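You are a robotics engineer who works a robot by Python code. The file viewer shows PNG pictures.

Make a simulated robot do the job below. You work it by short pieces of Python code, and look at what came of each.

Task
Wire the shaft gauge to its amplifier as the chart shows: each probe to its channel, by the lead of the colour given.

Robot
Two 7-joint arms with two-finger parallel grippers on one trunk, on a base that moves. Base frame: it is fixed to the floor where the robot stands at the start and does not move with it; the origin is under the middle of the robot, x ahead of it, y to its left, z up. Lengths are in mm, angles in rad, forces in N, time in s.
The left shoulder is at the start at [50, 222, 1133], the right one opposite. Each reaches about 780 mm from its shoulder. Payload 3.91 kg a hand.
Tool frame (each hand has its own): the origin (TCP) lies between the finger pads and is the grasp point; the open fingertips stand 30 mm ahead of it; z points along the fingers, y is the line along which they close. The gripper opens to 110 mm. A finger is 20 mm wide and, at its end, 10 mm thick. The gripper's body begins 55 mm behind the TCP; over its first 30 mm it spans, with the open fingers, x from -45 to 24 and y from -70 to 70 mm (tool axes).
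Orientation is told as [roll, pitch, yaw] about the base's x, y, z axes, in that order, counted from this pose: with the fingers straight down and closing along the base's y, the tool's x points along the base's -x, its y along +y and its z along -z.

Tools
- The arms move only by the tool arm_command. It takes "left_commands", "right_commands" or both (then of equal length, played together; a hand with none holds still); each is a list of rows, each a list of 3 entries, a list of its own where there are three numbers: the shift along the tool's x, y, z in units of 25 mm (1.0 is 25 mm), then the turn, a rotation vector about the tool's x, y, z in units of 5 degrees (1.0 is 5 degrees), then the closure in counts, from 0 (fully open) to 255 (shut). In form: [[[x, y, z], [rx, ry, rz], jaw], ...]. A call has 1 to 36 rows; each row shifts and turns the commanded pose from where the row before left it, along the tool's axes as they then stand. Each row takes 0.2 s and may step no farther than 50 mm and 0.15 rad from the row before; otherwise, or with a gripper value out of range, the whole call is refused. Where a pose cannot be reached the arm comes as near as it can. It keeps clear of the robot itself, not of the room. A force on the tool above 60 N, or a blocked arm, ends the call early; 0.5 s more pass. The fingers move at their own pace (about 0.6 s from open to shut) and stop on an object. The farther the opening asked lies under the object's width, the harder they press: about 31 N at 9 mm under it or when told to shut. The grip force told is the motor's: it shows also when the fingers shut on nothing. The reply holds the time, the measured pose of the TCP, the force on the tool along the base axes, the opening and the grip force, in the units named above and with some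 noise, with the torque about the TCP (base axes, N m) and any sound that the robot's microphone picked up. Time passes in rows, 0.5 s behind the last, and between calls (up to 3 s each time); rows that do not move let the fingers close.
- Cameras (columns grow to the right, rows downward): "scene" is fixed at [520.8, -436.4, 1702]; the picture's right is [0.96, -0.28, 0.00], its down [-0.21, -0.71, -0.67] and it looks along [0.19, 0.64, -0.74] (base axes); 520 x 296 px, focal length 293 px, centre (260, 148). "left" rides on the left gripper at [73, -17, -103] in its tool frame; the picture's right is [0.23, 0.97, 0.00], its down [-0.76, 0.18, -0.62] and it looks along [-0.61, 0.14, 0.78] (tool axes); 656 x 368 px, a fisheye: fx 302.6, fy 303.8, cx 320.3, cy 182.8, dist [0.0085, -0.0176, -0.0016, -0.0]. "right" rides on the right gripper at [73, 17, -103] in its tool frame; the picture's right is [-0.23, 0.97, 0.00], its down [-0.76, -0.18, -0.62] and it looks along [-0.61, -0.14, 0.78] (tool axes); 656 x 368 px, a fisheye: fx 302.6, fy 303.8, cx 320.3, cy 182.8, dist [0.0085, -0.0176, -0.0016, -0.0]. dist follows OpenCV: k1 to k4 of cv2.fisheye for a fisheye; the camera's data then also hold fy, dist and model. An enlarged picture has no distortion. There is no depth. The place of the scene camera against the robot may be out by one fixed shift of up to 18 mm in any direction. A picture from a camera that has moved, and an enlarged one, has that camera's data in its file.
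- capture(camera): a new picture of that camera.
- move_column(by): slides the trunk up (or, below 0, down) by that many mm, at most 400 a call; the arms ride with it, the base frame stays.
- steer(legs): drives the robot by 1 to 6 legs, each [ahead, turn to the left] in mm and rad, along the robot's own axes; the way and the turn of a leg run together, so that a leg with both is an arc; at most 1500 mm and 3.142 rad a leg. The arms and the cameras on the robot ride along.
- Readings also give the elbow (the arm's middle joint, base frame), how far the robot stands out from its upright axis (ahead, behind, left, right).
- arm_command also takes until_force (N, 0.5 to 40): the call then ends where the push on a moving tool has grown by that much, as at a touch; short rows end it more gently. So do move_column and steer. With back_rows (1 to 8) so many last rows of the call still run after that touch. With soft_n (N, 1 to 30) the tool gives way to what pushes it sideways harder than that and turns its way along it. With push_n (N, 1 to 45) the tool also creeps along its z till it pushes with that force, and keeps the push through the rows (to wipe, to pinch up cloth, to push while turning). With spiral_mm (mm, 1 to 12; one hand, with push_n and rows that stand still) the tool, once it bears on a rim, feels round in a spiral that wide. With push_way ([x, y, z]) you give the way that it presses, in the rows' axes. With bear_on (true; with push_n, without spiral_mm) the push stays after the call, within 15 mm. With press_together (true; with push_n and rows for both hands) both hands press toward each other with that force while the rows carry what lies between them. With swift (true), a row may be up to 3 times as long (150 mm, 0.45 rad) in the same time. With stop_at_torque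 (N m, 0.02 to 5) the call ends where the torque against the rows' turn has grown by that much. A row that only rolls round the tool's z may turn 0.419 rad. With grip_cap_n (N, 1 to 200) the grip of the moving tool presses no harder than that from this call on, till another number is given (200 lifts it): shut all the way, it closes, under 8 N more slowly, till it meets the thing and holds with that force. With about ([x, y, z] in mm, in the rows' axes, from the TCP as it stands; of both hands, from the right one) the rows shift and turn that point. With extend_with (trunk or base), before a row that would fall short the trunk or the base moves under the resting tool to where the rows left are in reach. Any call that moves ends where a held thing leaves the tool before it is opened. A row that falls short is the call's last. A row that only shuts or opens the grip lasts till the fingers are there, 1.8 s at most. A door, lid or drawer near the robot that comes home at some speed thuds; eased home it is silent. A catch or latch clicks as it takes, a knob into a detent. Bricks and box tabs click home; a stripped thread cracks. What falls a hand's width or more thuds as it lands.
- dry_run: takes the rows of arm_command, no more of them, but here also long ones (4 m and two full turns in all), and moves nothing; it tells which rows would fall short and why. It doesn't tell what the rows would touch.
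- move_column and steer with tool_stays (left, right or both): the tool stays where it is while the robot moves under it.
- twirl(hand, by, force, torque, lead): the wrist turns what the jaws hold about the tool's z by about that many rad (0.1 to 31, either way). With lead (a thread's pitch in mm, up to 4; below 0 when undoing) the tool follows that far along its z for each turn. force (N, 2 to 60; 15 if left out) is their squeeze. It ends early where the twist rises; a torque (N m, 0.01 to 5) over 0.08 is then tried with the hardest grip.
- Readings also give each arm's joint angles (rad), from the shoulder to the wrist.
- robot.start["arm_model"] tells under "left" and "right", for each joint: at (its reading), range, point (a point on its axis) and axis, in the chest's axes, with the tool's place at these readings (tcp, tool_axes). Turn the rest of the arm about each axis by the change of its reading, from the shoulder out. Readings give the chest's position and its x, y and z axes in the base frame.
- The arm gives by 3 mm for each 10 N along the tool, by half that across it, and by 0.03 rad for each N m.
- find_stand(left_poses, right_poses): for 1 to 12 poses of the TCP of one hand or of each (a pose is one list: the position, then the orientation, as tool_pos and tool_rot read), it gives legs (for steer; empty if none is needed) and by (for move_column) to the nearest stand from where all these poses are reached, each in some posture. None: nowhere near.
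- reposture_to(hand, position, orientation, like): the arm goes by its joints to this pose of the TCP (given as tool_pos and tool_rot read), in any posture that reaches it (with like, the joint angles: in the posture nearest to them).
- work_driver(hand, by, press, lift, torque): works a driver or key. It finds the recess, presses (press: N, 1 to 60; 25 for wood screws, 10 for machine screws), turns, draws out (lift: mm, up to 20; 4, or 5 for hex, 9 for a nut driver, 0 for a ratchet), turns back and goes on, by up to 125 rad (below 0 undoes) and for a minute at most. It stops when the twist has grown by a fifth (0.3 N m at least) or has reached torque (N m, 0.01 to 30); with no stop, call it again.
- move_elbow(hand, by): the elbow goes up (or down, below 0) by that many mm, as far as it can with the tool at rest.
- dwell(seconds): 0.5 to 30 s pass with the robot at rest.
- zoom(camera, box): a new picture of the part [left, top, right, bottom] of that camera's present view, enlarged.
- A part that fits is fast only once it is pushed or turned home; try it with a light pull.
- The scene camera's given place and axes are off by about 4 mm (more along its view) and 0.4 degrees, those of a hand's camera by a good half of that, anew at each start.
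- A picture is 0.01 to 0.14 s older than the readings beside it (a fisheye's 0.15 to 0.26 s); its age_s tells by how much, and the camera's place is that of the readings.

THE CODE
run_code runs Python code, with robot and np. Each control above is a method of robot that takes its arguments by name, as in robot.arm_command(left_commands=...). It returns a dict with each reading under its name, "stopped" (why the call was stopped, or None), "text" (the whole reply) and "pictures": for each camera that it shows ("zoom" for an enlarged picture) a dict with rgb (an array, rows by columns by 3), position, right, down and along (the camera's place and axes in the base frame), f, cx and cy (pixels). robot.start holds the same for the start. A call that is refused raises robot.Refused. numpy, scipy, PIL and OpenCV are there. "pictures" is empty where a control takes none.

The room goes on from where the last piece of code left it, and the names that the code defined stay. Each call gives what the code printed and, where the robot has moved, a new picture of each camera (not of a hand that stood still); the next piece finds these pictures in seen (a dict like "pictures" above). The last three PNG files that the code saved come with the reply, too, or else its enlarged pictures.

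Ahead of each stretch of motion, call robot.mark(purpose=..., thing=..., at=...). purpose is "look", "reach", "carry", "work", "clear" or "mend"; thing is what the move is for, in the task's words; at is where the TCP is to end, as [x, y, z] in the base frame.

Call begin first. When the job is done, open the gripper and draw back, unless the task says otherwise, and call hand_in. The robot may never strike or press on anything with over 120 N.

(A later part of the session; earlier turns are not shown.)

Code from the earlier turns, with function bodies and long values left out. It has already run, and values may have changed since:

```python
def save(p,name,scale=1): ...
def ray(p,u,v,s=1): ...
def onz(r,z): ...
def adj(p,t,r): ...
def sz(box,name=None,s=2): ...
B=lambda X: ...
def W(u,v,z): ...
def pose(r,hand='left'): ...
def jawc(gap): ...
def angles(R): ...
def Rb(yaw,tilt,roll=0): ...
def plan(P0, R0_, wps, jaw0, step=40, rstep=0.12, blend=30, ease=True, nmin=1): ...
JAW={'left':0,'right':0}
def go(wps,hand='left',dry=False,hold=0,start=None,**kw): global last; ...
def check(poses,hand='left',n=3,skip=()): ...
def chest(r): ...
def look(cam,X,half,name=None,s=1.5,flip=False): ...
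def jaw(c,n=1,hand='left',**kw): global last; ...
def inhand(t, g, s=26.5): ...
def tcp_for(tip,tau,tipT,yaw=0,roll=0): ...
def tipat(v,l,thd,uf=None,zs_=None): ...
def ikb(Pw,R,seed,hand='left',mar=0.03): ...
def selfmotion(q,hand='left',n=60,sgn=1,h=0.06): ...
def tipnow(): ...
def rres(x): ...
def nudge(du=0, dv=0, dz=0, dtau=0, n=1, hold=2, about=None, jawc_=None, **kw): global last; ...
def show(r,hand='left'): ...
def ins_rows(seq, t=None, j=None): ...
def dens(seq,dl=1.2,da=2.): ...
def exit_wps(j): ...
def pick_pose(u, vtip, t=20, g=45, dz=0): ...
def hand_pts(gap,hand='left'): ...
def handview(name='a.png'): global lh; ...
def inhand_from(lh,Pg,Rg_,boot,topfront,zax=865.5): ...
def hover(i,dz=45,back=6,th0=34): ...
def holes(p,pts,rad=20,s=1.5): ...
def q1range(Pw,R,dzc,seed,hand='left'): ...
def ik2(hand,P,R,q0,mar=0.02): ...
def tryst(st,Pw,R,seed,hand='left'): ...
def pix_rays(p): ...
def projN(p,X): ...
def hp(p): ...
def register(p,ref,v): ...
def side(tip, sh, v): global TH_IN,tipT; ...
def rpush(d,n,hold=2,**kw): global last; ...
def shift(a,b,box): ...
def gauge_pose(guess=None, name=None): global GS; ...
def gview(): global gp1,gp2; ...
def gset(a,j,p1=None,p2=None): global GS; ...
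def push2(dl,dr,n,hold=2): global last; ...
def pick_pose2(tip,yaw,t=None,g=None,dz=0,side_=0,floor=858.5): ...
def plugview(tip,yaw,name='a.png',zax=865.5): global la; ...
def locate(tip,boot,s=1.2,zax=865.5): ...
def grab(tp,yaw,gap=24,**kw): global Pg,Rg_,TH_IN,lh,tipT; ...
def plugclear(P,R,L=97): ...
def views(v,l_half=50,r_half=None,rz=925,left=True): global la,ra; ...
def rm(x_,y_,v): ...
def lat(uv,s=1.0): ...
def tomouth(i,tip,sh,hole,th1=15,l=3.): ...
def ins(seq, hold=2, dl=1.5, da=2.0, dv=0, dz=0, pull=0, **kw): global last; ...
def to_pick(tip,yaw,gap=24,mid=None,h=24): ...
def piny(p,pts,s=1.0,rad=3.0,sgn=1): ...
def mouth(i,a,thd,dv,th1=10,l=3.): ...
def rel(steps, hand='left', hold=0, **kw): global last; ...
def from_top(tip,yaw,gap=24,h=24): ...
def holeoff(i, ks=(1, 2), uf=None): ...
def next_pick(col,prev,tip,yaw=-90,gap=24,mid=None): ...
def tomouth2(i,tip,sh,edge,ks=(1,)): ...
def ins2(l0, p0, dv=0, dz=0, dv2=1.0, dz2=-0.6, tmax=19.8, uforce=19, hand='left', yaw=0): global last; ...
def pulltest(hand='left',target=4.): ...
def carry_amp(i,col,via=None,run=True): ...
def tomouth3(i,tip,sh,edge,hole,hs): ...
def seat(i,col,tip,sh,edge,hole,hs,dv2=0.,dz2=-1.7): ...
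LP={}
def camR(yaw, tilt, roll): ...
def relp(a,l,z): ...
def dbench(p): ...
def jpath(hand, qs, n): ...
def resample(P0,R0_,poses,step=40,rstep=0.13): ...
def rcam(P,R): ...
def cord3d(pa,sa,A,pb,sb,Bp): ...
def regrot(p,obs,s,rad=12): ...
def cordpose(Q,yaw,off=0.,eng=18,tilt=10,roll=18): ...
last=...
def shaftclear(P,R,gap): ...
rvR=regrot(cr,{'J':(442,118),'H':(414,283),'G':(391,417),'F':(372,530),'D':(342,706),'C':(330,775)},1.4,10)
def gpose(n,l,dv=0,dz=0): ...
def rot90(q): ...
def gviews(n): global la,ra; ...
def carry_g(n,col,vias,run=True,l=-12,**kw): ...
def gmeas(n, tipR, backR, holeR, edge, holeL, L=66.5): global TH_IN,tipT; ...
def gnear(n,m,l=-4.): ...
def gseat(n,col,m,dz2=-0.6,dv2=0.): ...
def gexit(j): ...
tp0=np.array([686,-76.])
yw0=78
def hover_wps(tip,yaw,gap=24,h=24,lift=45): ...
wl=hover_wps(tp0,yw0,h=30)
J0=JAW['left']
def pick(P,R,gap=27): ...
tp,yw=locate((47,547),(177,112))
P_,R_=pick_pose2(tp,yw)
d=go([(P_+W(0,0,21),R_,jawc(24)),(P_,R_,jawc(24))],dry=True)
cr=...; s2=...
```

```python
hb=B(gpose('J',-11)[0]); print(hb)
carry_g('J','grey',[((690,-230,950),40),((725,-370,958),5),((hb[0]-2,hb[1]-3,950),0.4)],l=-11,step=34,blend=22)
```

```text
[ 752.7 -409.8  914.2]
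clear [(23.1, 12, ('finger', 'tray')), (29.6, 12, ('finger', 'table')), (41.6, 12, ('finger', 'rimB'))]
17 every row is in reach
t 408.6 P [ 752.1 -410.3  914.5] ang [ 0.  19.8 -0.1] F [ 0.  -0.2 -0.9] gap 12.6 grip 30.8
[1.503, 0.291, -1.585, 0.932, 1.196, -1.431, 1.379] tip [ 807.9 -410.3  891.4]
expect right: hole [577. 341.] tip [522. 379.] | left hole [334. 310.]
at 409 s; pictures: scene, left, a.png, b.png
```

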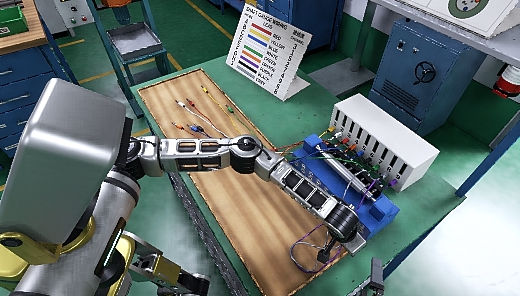

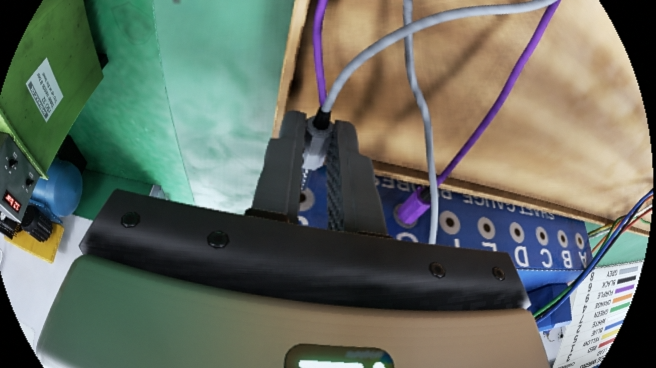

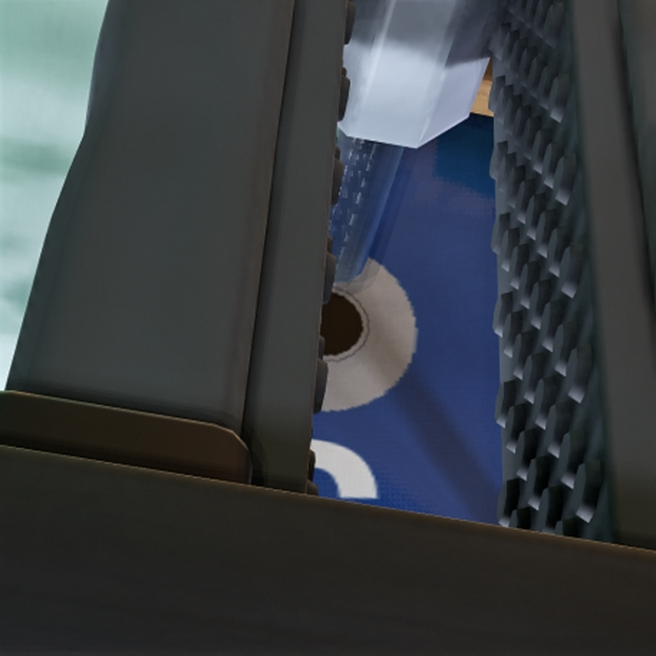

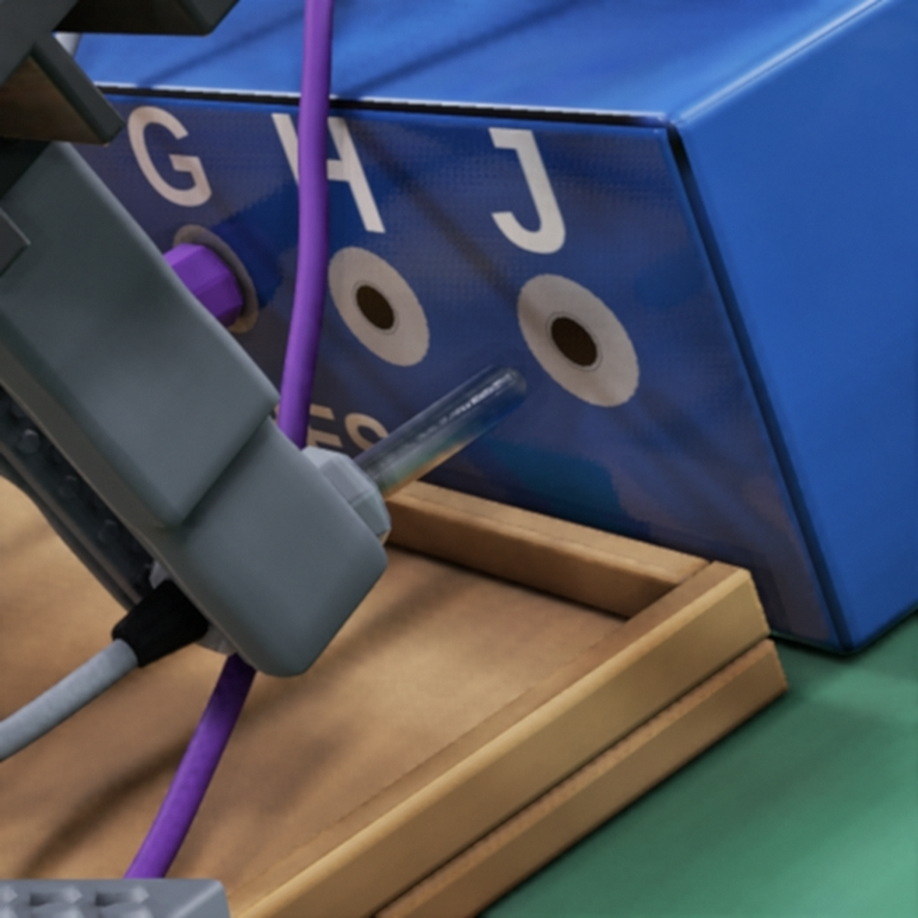

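```python
m=gmeas('J',(511,382),(125,650),(574,341),[(360,272),(381,210),(403,150)],(334,323))
gnear('J',m)
```

```text
hole L [ 822.2 -409.   891. ] R [ 819.5 -408.   890.5] len 65.6 | l0 -13.6 pitch -0.8 dv 2.7 dz -1.9 tipT [-45.9   0.   39.6] t 19.0
t 409.8 P [ 763.  -407.5  911.7] ang [ 0.2 19.1 -0.3] F [ 0.7 -0.1 -0.9] gap 12.6 grip 31.2
   tip [ 819.3 -407.5  889.3] T [0.02, -0.01, 0.02]
expect right: hole [577. 341.] tip [573. 349.] | left hole [334. 310.]
at 410 s; pictures: scene, left, a.png, b.png
```

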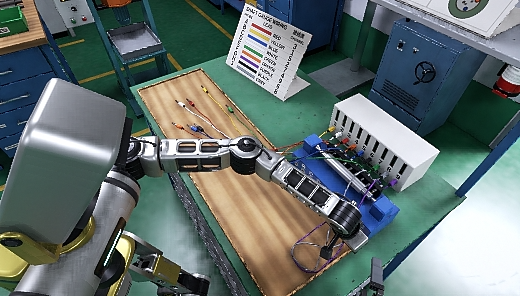

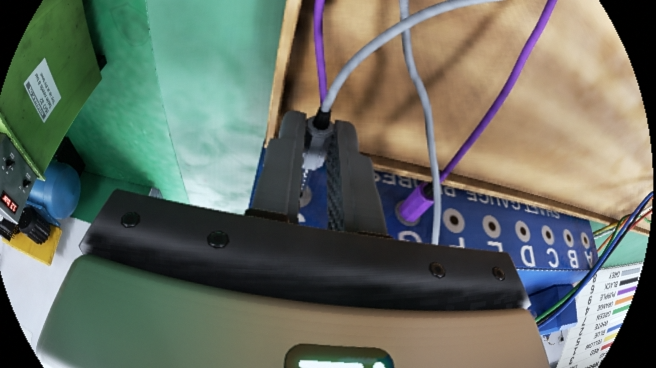

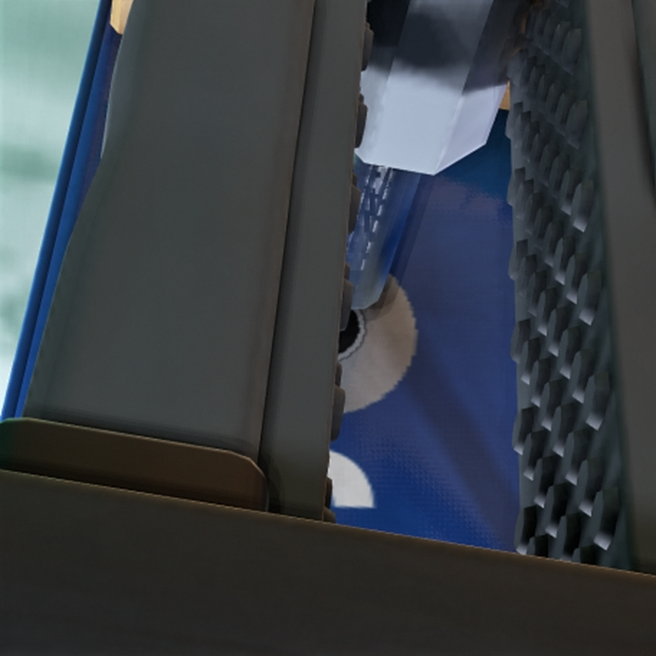

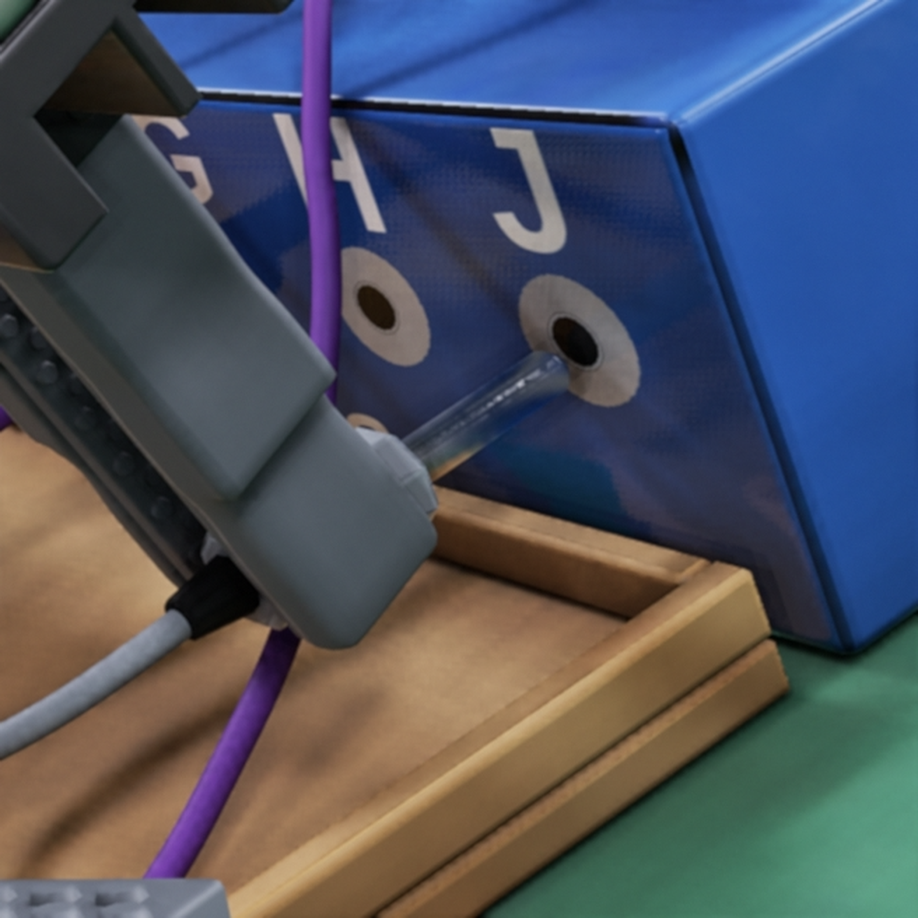

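```python
m=gmeas('J',(553,366),(178,621),(575,341),[(378,298),(399,238),(421,177)],(331,326))
if abs(m[2])<2.5 and abs(m[3])<2.5: gseat('J','grey',m,dz2=0)
```

```text
hole L [ 822.5 -409.3  891. ] R [ 819.5 -408.1  890.5] len 65.4 | l0 -4.1 pitch -0.1 dv -0.7 dz 1.6 tipT [-45.    0.   39.2] t 19.0
t 415.4 P [ 795.4 -408.6  916.6] ang [ 0.3 18.6  0.2] F [-3.2 -0.6  1. ] gap 12.6 grip 30.5
    ['heard: snap', "stopped in row 25 (left hand): the force on the tool changed by as much as was asked; the commanded pose now lies on the row's line, as far along as the tool got"]
   T [-0.04, 0.12, 0.01] 26
t 416.3 P [ 794.1 -408.   915.6] ang [ 0.4 19.4 -0.1] F [ 2.4 -3.3 -1. ] gap 12.6 grip 31.4
   T [-0.04, 0.17, -0.07]
expect right: hole [579. 342.] tip [723. 215.] | left hole [330. 320.]
at 416 s; pictures: scene, left, a.png, b.png
```

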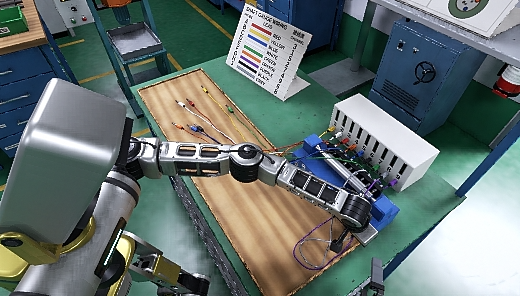

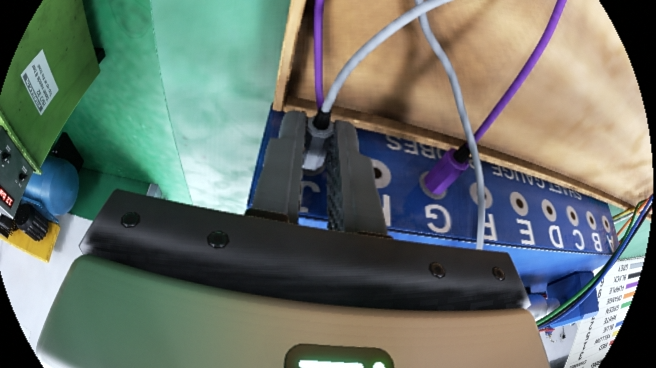

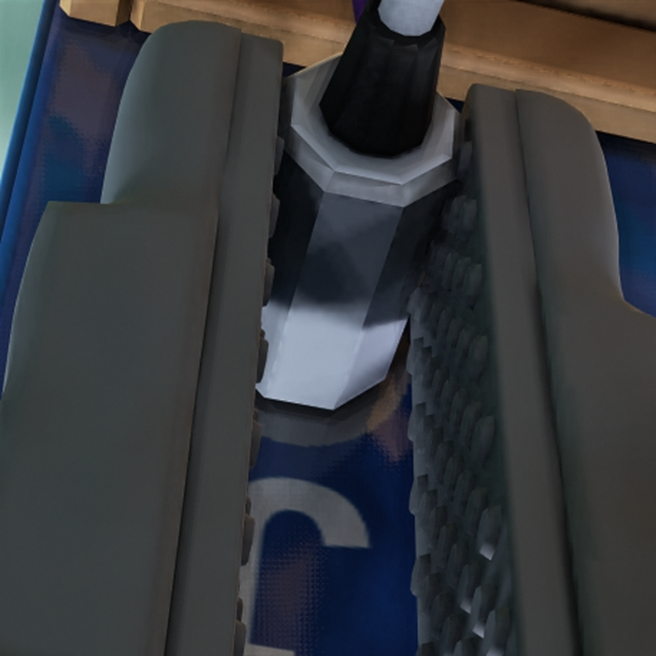

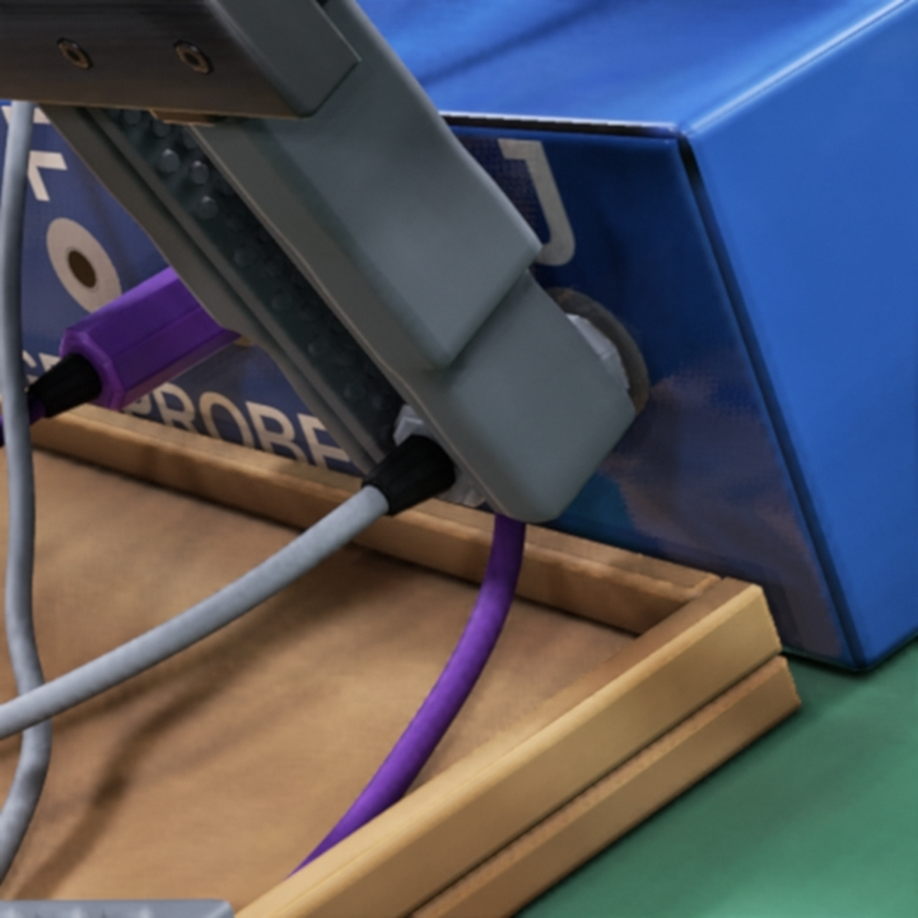

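```python
s1=sz([160,90,250,150],'a.png',2); s2=sz([235,120,345,195],'b.png',2)
```

```text
at 416 s; pictures: a.png, b.png
```

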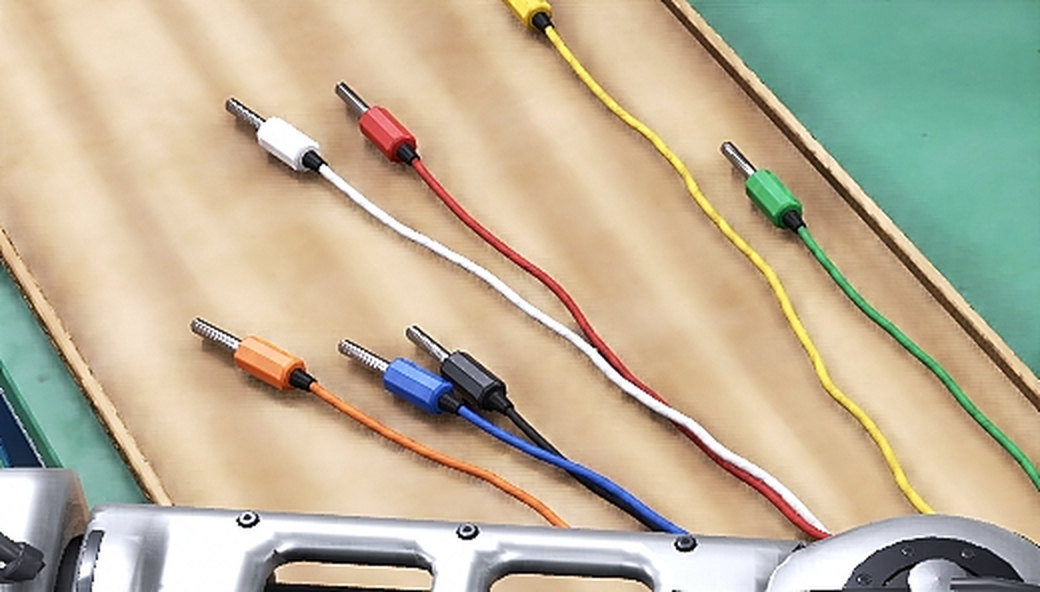

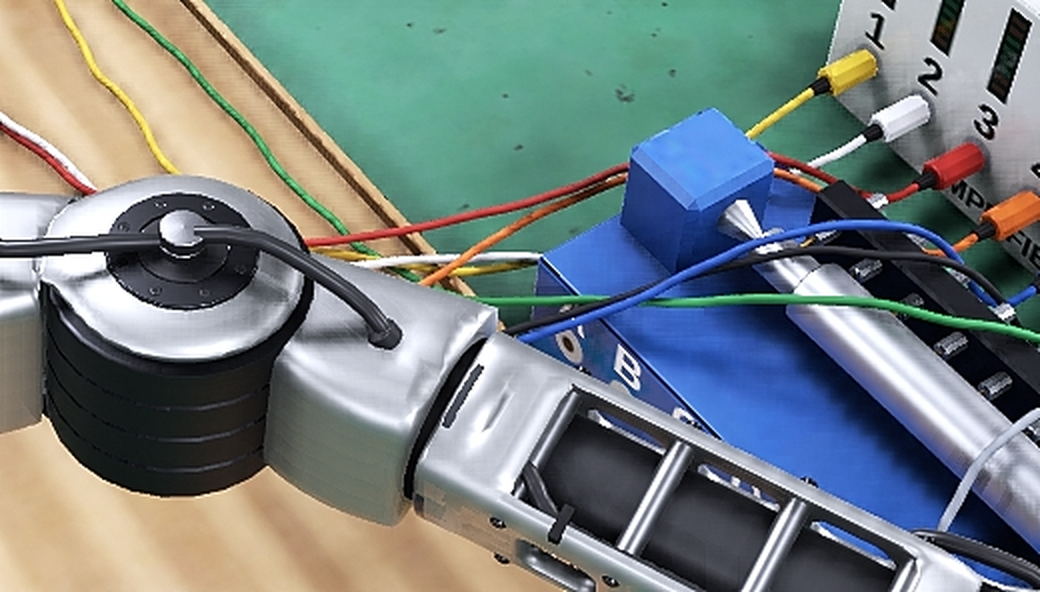

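```python
def plugs(s,D):
    for c,(t,b) in D.items():
        a=B(onz(ray(s,*t,2),865.5))[:2]; e=B(onz(ray(s,*b,2),865.5))[:2]; d=a-e; LP[c]=(a,np.degrees(np.arctan2(d[1],d[0]))); print(c,np.round(a),np.round(e),round(LP[c][1]),round(np.linalg.norm(d)))
plugs(s1,{'red':((339,87),(416,158)),'white':((229,103),(321,166)),'orange':((194,323),(312,385)),'blue':((341,345),(461,407)),'black':((411,330),(509,407))})
def next_L(col,prev,vias,gap=24,h=26,tip=None,yaw=None,run=True,**kw):
    tip=LP[col][0] if tip is None else tip; yaw=LP[col][1] if yaw is None else yaw
    Pp,Rp=pick_pose2(tip,yaw,**kw); j=jawc(gap); tl=angles(Rp)[1]
    mk=lambda: gexit(jawc(24))+[(W(*p),Rb(y,15),j) for p,y in vias]+[(Pp+W(0,0,h+35)-Rp[:,2]*10,Rb(yaw-4,tl),j),(Pp+W(0,0,h),Rp,j)]
    J0=JAW['left']; JAW['left']=jawc(24); check(plan(*pose(last),mk(),j,step=46)[1:]); d=go(mk(),dry=True,step=46); JAW['left']=J0
    if 'every row' not in d['text'] or not run: return
    robot.mark(purpose='clear',thing=prev,at=list(mk()[1][0])); jaw(jawc(24),1)
    robot.mark(purpose='reach',thing=f'{col} lead, gauge end',at=list(Pp))
    go(mk(),hold=2,step=46); print(last['left_joint angles']); plugview(tip,yaw)
next_L('orange','grey lead in probe socket J',[((715,-120,1010),35),((640,150,990),80)])
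```

```text
red [653. 475.] [660. 410.] 97 65
white [606. 492.] [623. 429.] 105 66
orange [537. 364.] [563. 303.] 113 67
blue [583. 318.] [609. 257.] 113 66
black [611. 310.] [625. 246.] 102 65
clear [(25.2, 20, ('finger', 'tray')), (31.7, 20, ('finger', 'table')), (35.2, 0, ('finger', 'gauge'))]
22 every row is in reach
t 417.2 P [ 794.1 -407.4  915.5] ang [ 0.4 19.4 -0.1] F [ 0.3 -0.2  0.1] gap 23.7 grip 0.1
t 422.1 P [557.6 310.4 919.3] ang [113.1  20.   -0.2] F [-0.1 -0.6  0.4] gap 23.7 grip 0.1
[1.41, 2.452, -1.681, 1.995, 1.318, -1.536, 2.246]
expect tip [343.7 611.2] boot [459.7 203.9]
at 422 s; pictures: scene, left, a.png
```

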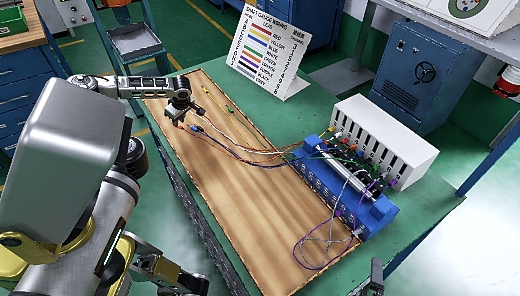

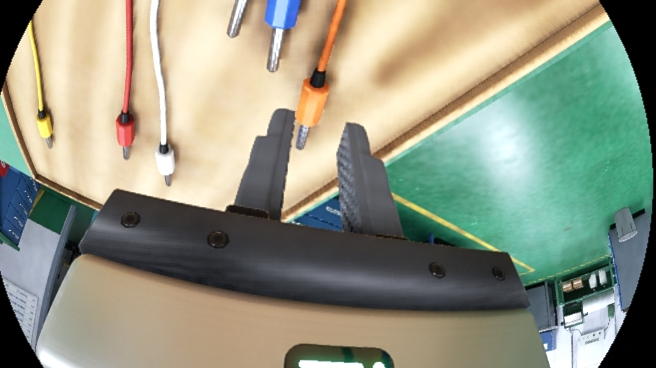

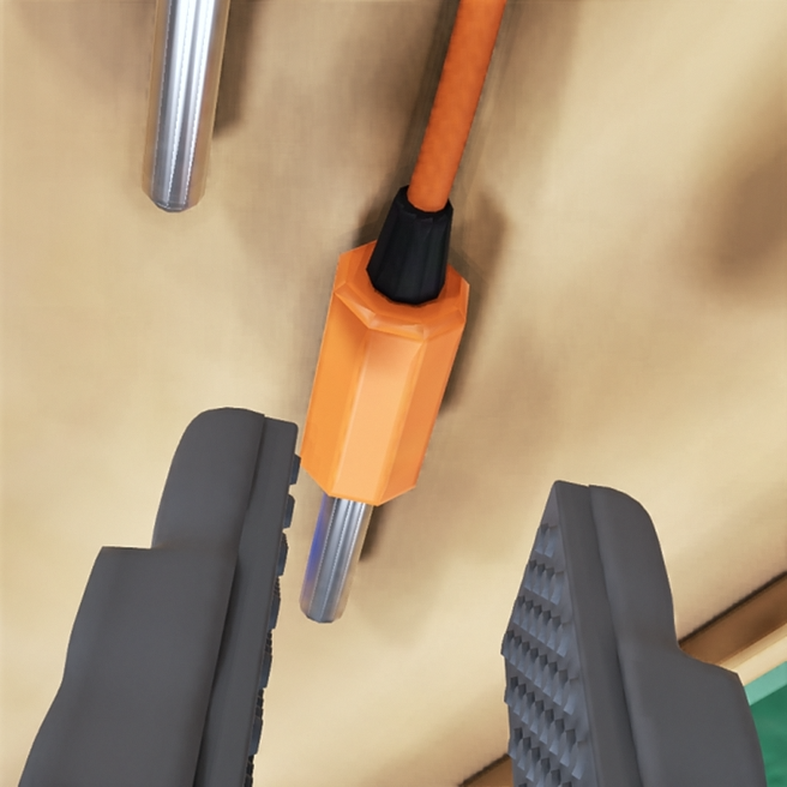

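```python
tp,yw=locate((322,611),(429,198))
grab(tp,yw,gap=23); save(lh,'g.png',0.8); s2=sz([225,130,385,275],'c.png',2)
cr=look('right',W(790,-270,900),75,None); cr=rot90(adj(cr,np.zeros(3),rvR)); save(cr,'b.png',1.3)
```

```text
tip [539.4 365.5] yaw 113.1 len 67.7
t 423.4 P [560.8 316.5 892.2] ang [113.   20.3   0. ] F [ 0.4 -0.5 -0.2] gap 23.7 grip 0.1
t 425.1 P [561.3 317.  888.8] ang [112.7  19.6   0.1] F [ 0.8  0.3 -0.7] gap 23.7 grip 0.0
    ["stopped in row 5 (left hand): the force on the tool changed by as much as was asked; the commanded pose now lies on the row's line, as far along as the tool got"]
t 425.9 P [561.3 317.  888.8] ang [112.7  19.6   0.1] F [-0.6  0.5  0.8] gap 13.0 grip 31.3
tipT [-42.4   0.   39.8] 19.595156593474158
at 426 s; pictures: scene, left, g.png, c.png, b.png
```

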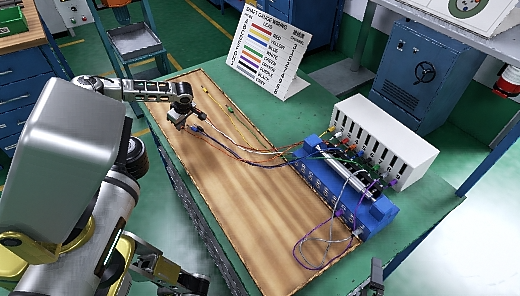

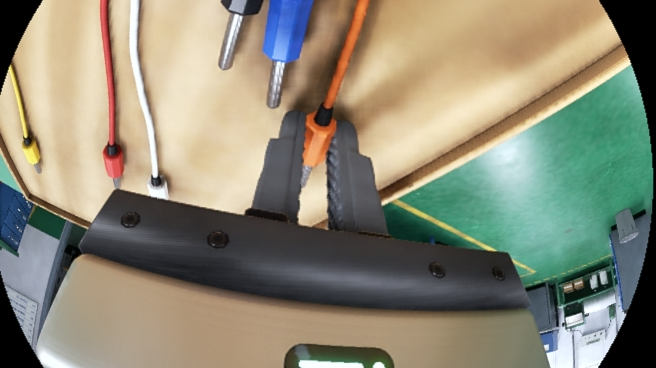

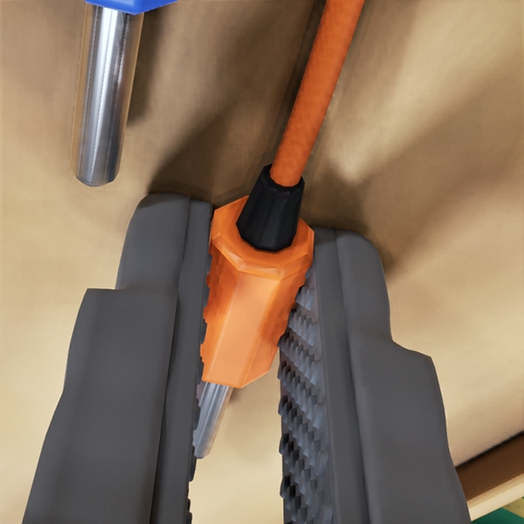

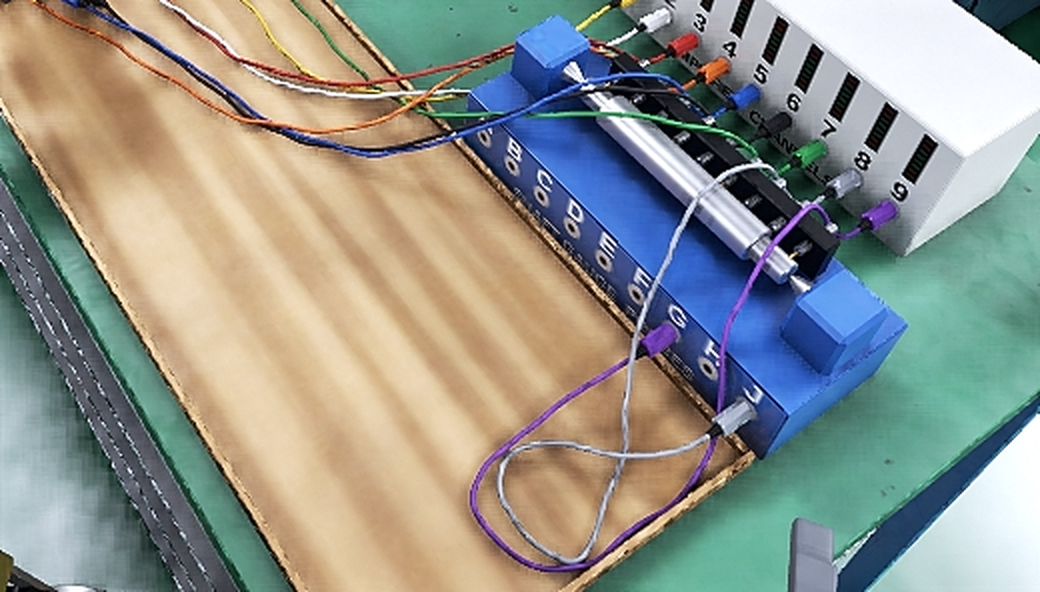

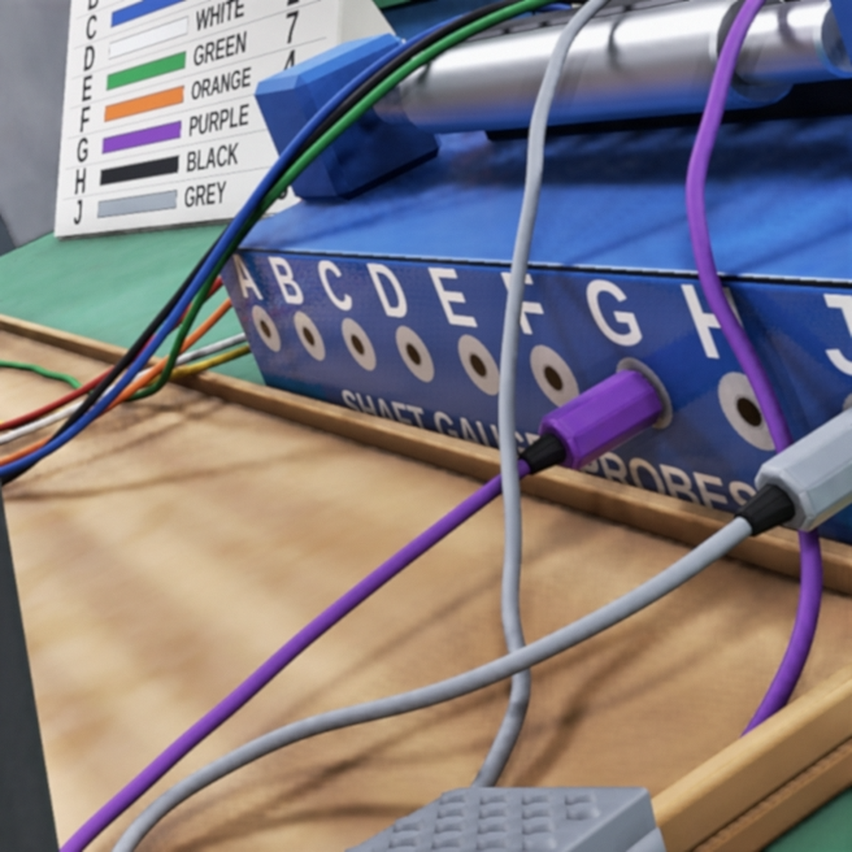

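```python
carry_g('F','orange',[((580,210,965),88),((620,-40,955),45),((705,-240,925),8)],l=-12,step=42)
```

```text
clear [(23.2, 17, ('finger', 'tray')), (29.7, 17, ('finger', 'table')), (41.1, 17, ('finger', 'rimB'))]
22 every row is in reach
t 430.3 P [ 758.9 -296.1  913.6] ang [ 0.4 19.4  0.4] F [-0.1  0.4 -0.3] gap 13.0 grip 30.6
[1.382, 0.698, -1.408, 1.431, 1.086, -1.548, 1.429] tip [ 812.1 -295.4  890.1]
expect right: hole [629. 358.] tip [595. 387.] | left hole [334. 311.]
at 430 s; pictures: scene, left, a.png, b.png
```

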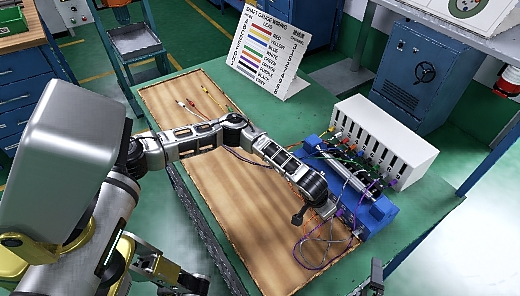

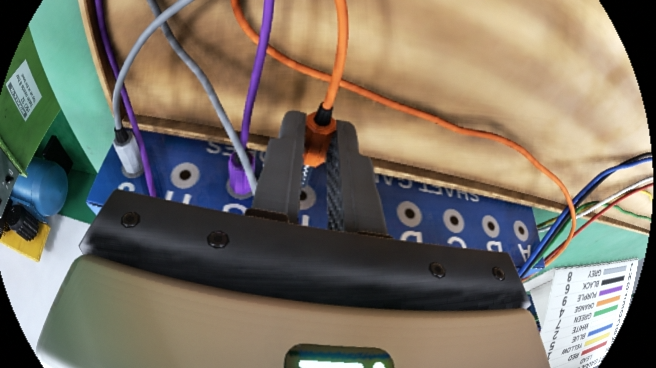

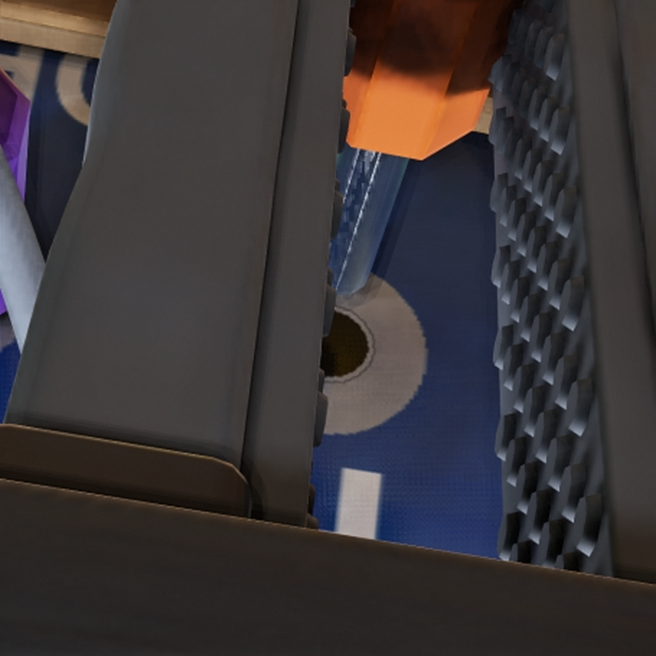

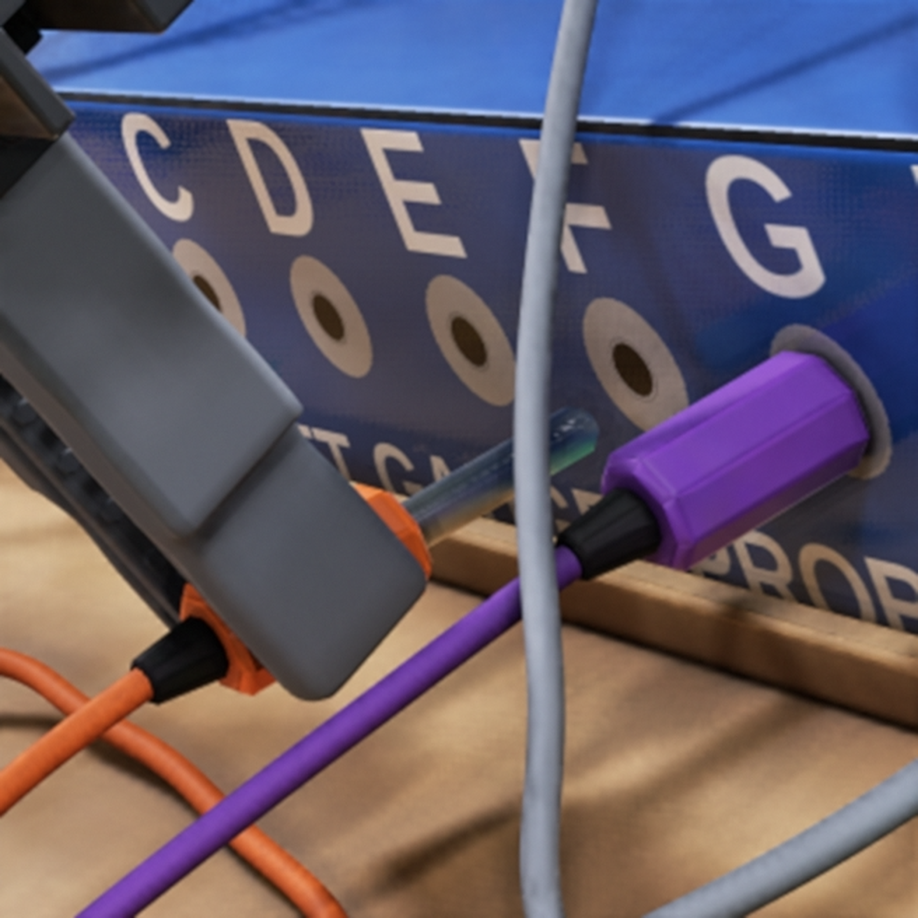

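```python
m=gmeas('F',(584,422),(143,682),(632,368),[(365,285),(386,222),(408,160)],(338,345))
gnear('F',m)
```

```text
hole L [ 825.1 -293.9  891. ] R [ 818.6 -293.9  889.1] len 66.3 | l0 -10.3 pitch 1.0 dv 2.3 dz 2.0 tipT [-44.7   0.   41.6] t 20.4
t 431.5 P [ 765.6 -292.5  914.6] ang [ 0.4 20.6  0.2] F [ 0.4 -0.4 -0.1] gap 13.0 grip 31.1
   tip [ 822.  -292.   891.4] T [0.03, -0.03, -0.01]
expect right: hole [629. 358.] tip [637. 337.] | left hole [334. 313.]
at 432 s; pictures: scene, left, a.png, b.png
```

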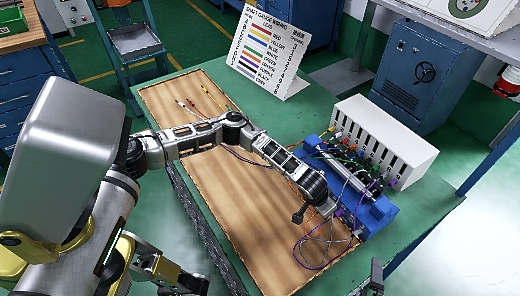

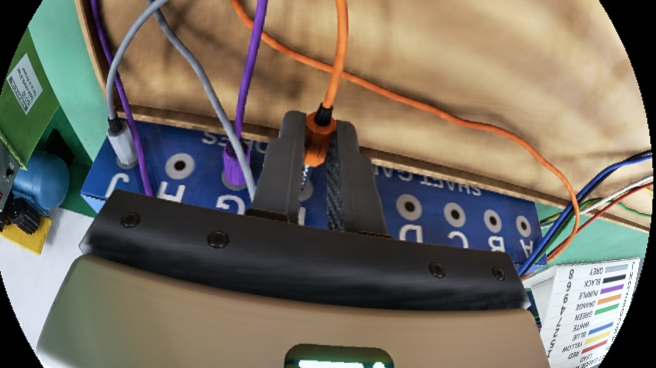

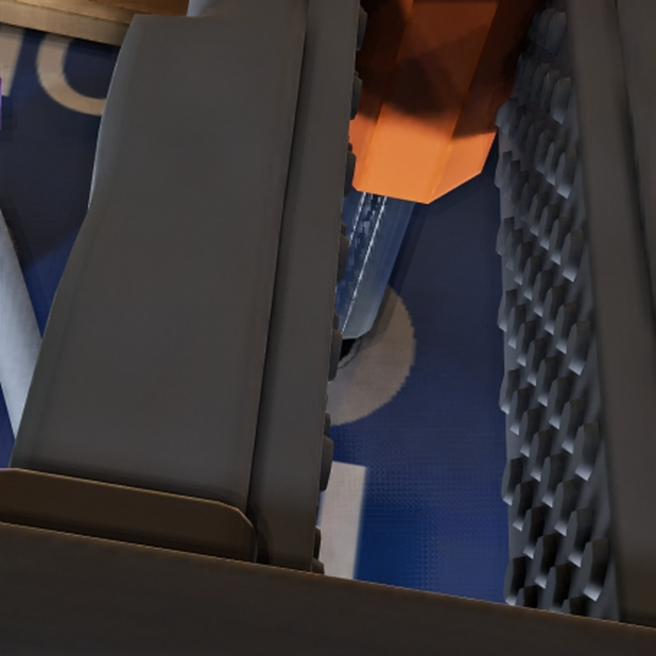

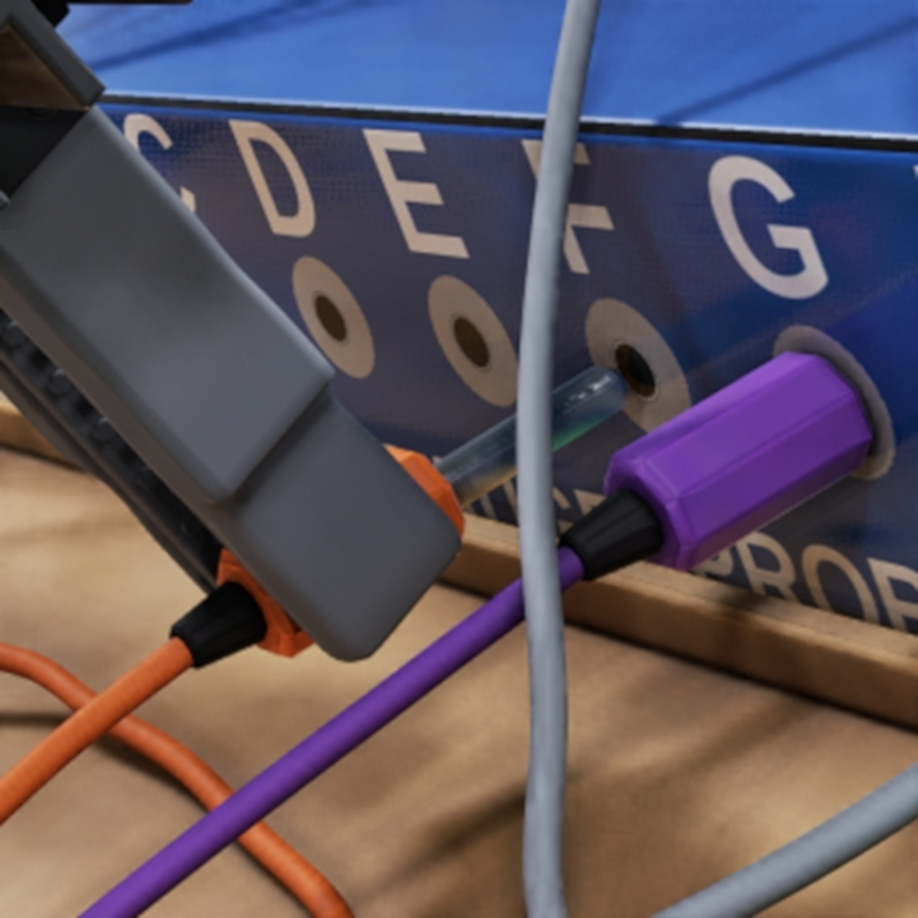

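```python
m=gmeas('F',(612,381),(182,648),(635,369),[(370,328),(392,266),(414,205)],(326,336))
if abs(m[2])<2.5 and abs(m[3])<2.5: gseat('F','orange',m,dz2=-0.2)
s1=sz([175,108,235,150],'c.png',2)
```

```text
hole L [ 823.2 -295.5  891. ] R [ 818.6 -294.5  888.9] len 66.3 | l0 -3.2 pitch -0.4 dv -0.8 dz 0.1 tipT [-42.6   0.   41.3] t 20.2
t 437.0 P [ 796.6 -295.   915.7] ang [ 0.3 19.9  0.3] F [-4.5 -0.3  2.5] gap 13.0 grip 30.8
    ['heard: snap', "stopped in row 25 (left hand): the force on the tool changed by as much as was asked; the commanded pose now lies on the row's line, as far along as the tool got"]
   T [-0.05, 0.11, 0.03] 25
t 437.9 P [ 796.2 -294.9  915.3] ang [ 0.6 20.5  0. ] F [ 2.3 -2.8  2.1] gap 13.0 grip 30.9
   T [-0.05, 0.13, -0.16]
expect right: hole [629. 359.] tip [821. 234.] | left hole [331. 320.]
at 438 s; pictures: scene, left, a.png, b.png, c.png
```

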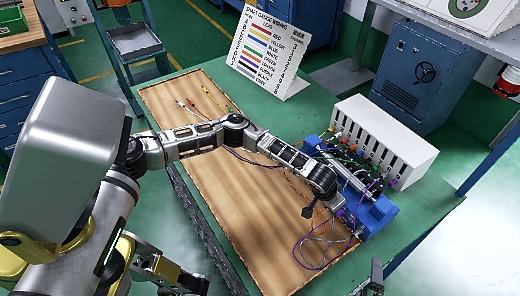

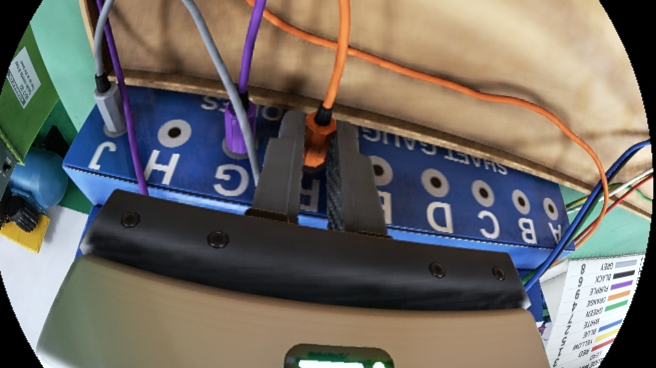

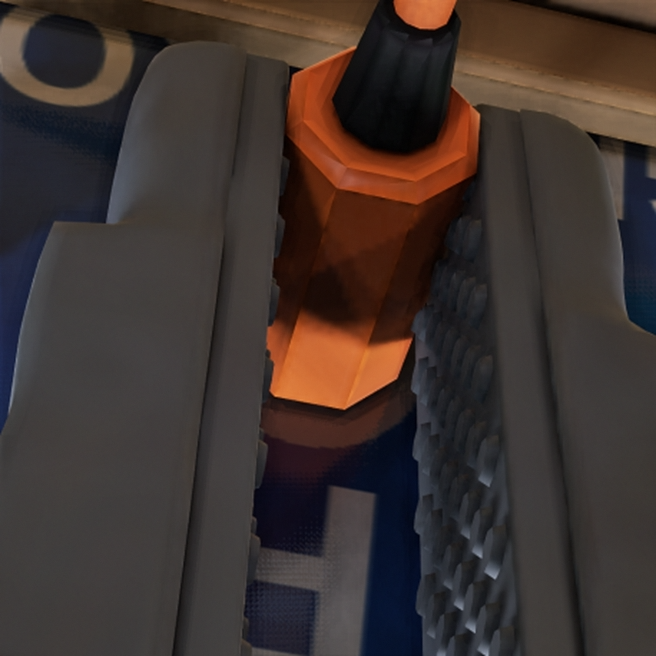

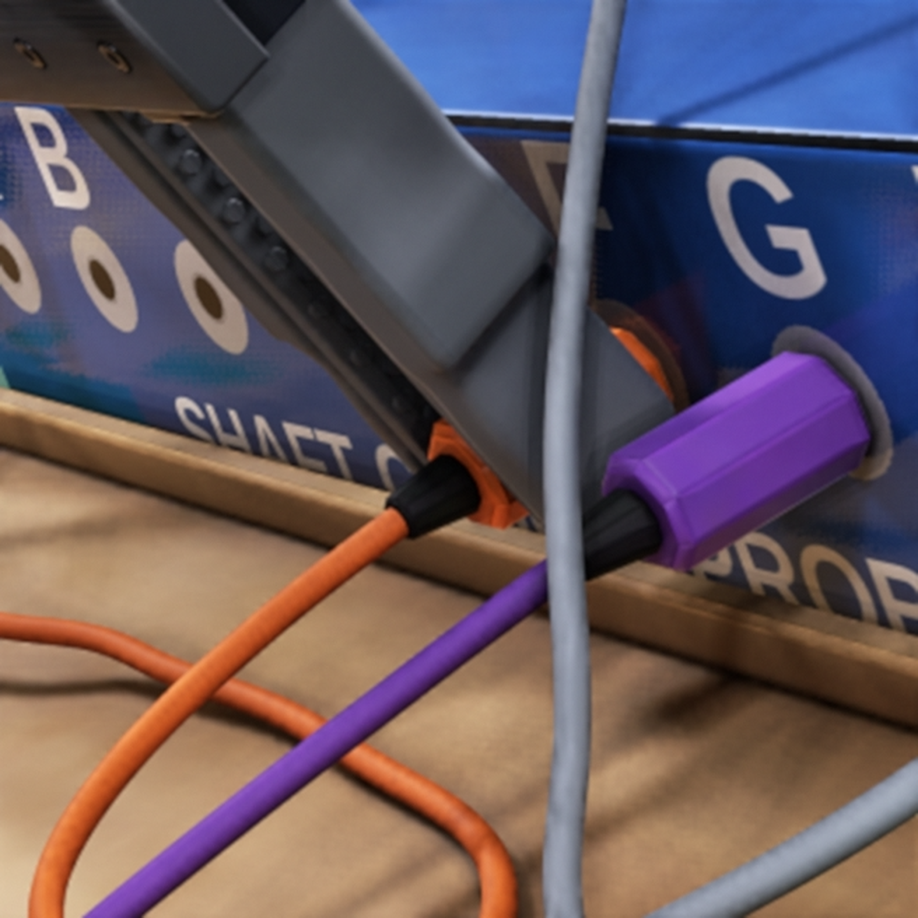

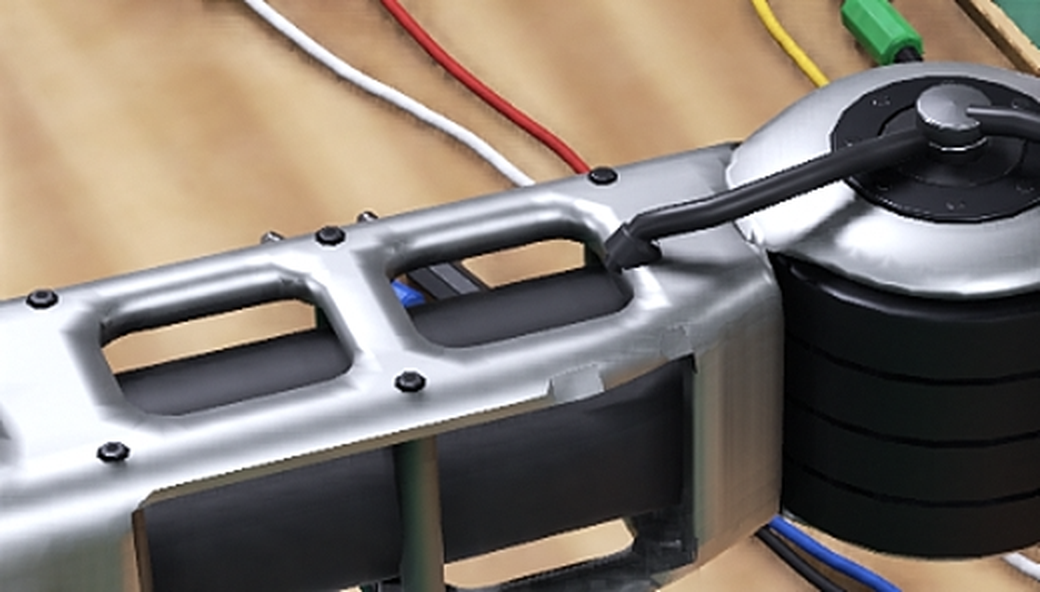

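```python
tb,yb=LP['blue']; db=np.array([np.cos(np.radians(yb)),np.sin(np.radians(yb))]); rb=np.array([db[1],-db[0]])
next_L('blue','orange lead in probe socket F',[((715,-80,1000),35),((655,130,985),80)],gap=34,tip=tb+db*24-rb*9,yaw=yb,h=28)
la=look('left',W(*(tb-db*38+rb*8),865.5),88,'a.png',s=1.4)
```

```text
clear [(27.2, 18, ('finger', 'tray')), (33.7, 18, ('finger', 'table')), (34.4, 0, ('finger', 'gauge'))]
20 every row is in reach
t 438.9 P [ 796.2 -294.7  915.4] ang [ 0.5 20.4  0.1] F [ 0.   0.4 -0.1] gap 23.9 grip 0.0
t 443.4 P [584.1 286.7 914.6] ang [113.1  20.1  -0.2] F [-0.4  0.4 -1.4] gap 33.7 grip 0.0
[1.391, 2.334, -1.681, 1.979, 1.332, -1.541, 2.347]
expect tip [342.2 613. ] boot [462.1 196.9]
at 443 s; pictures: scene, left, a.png
```

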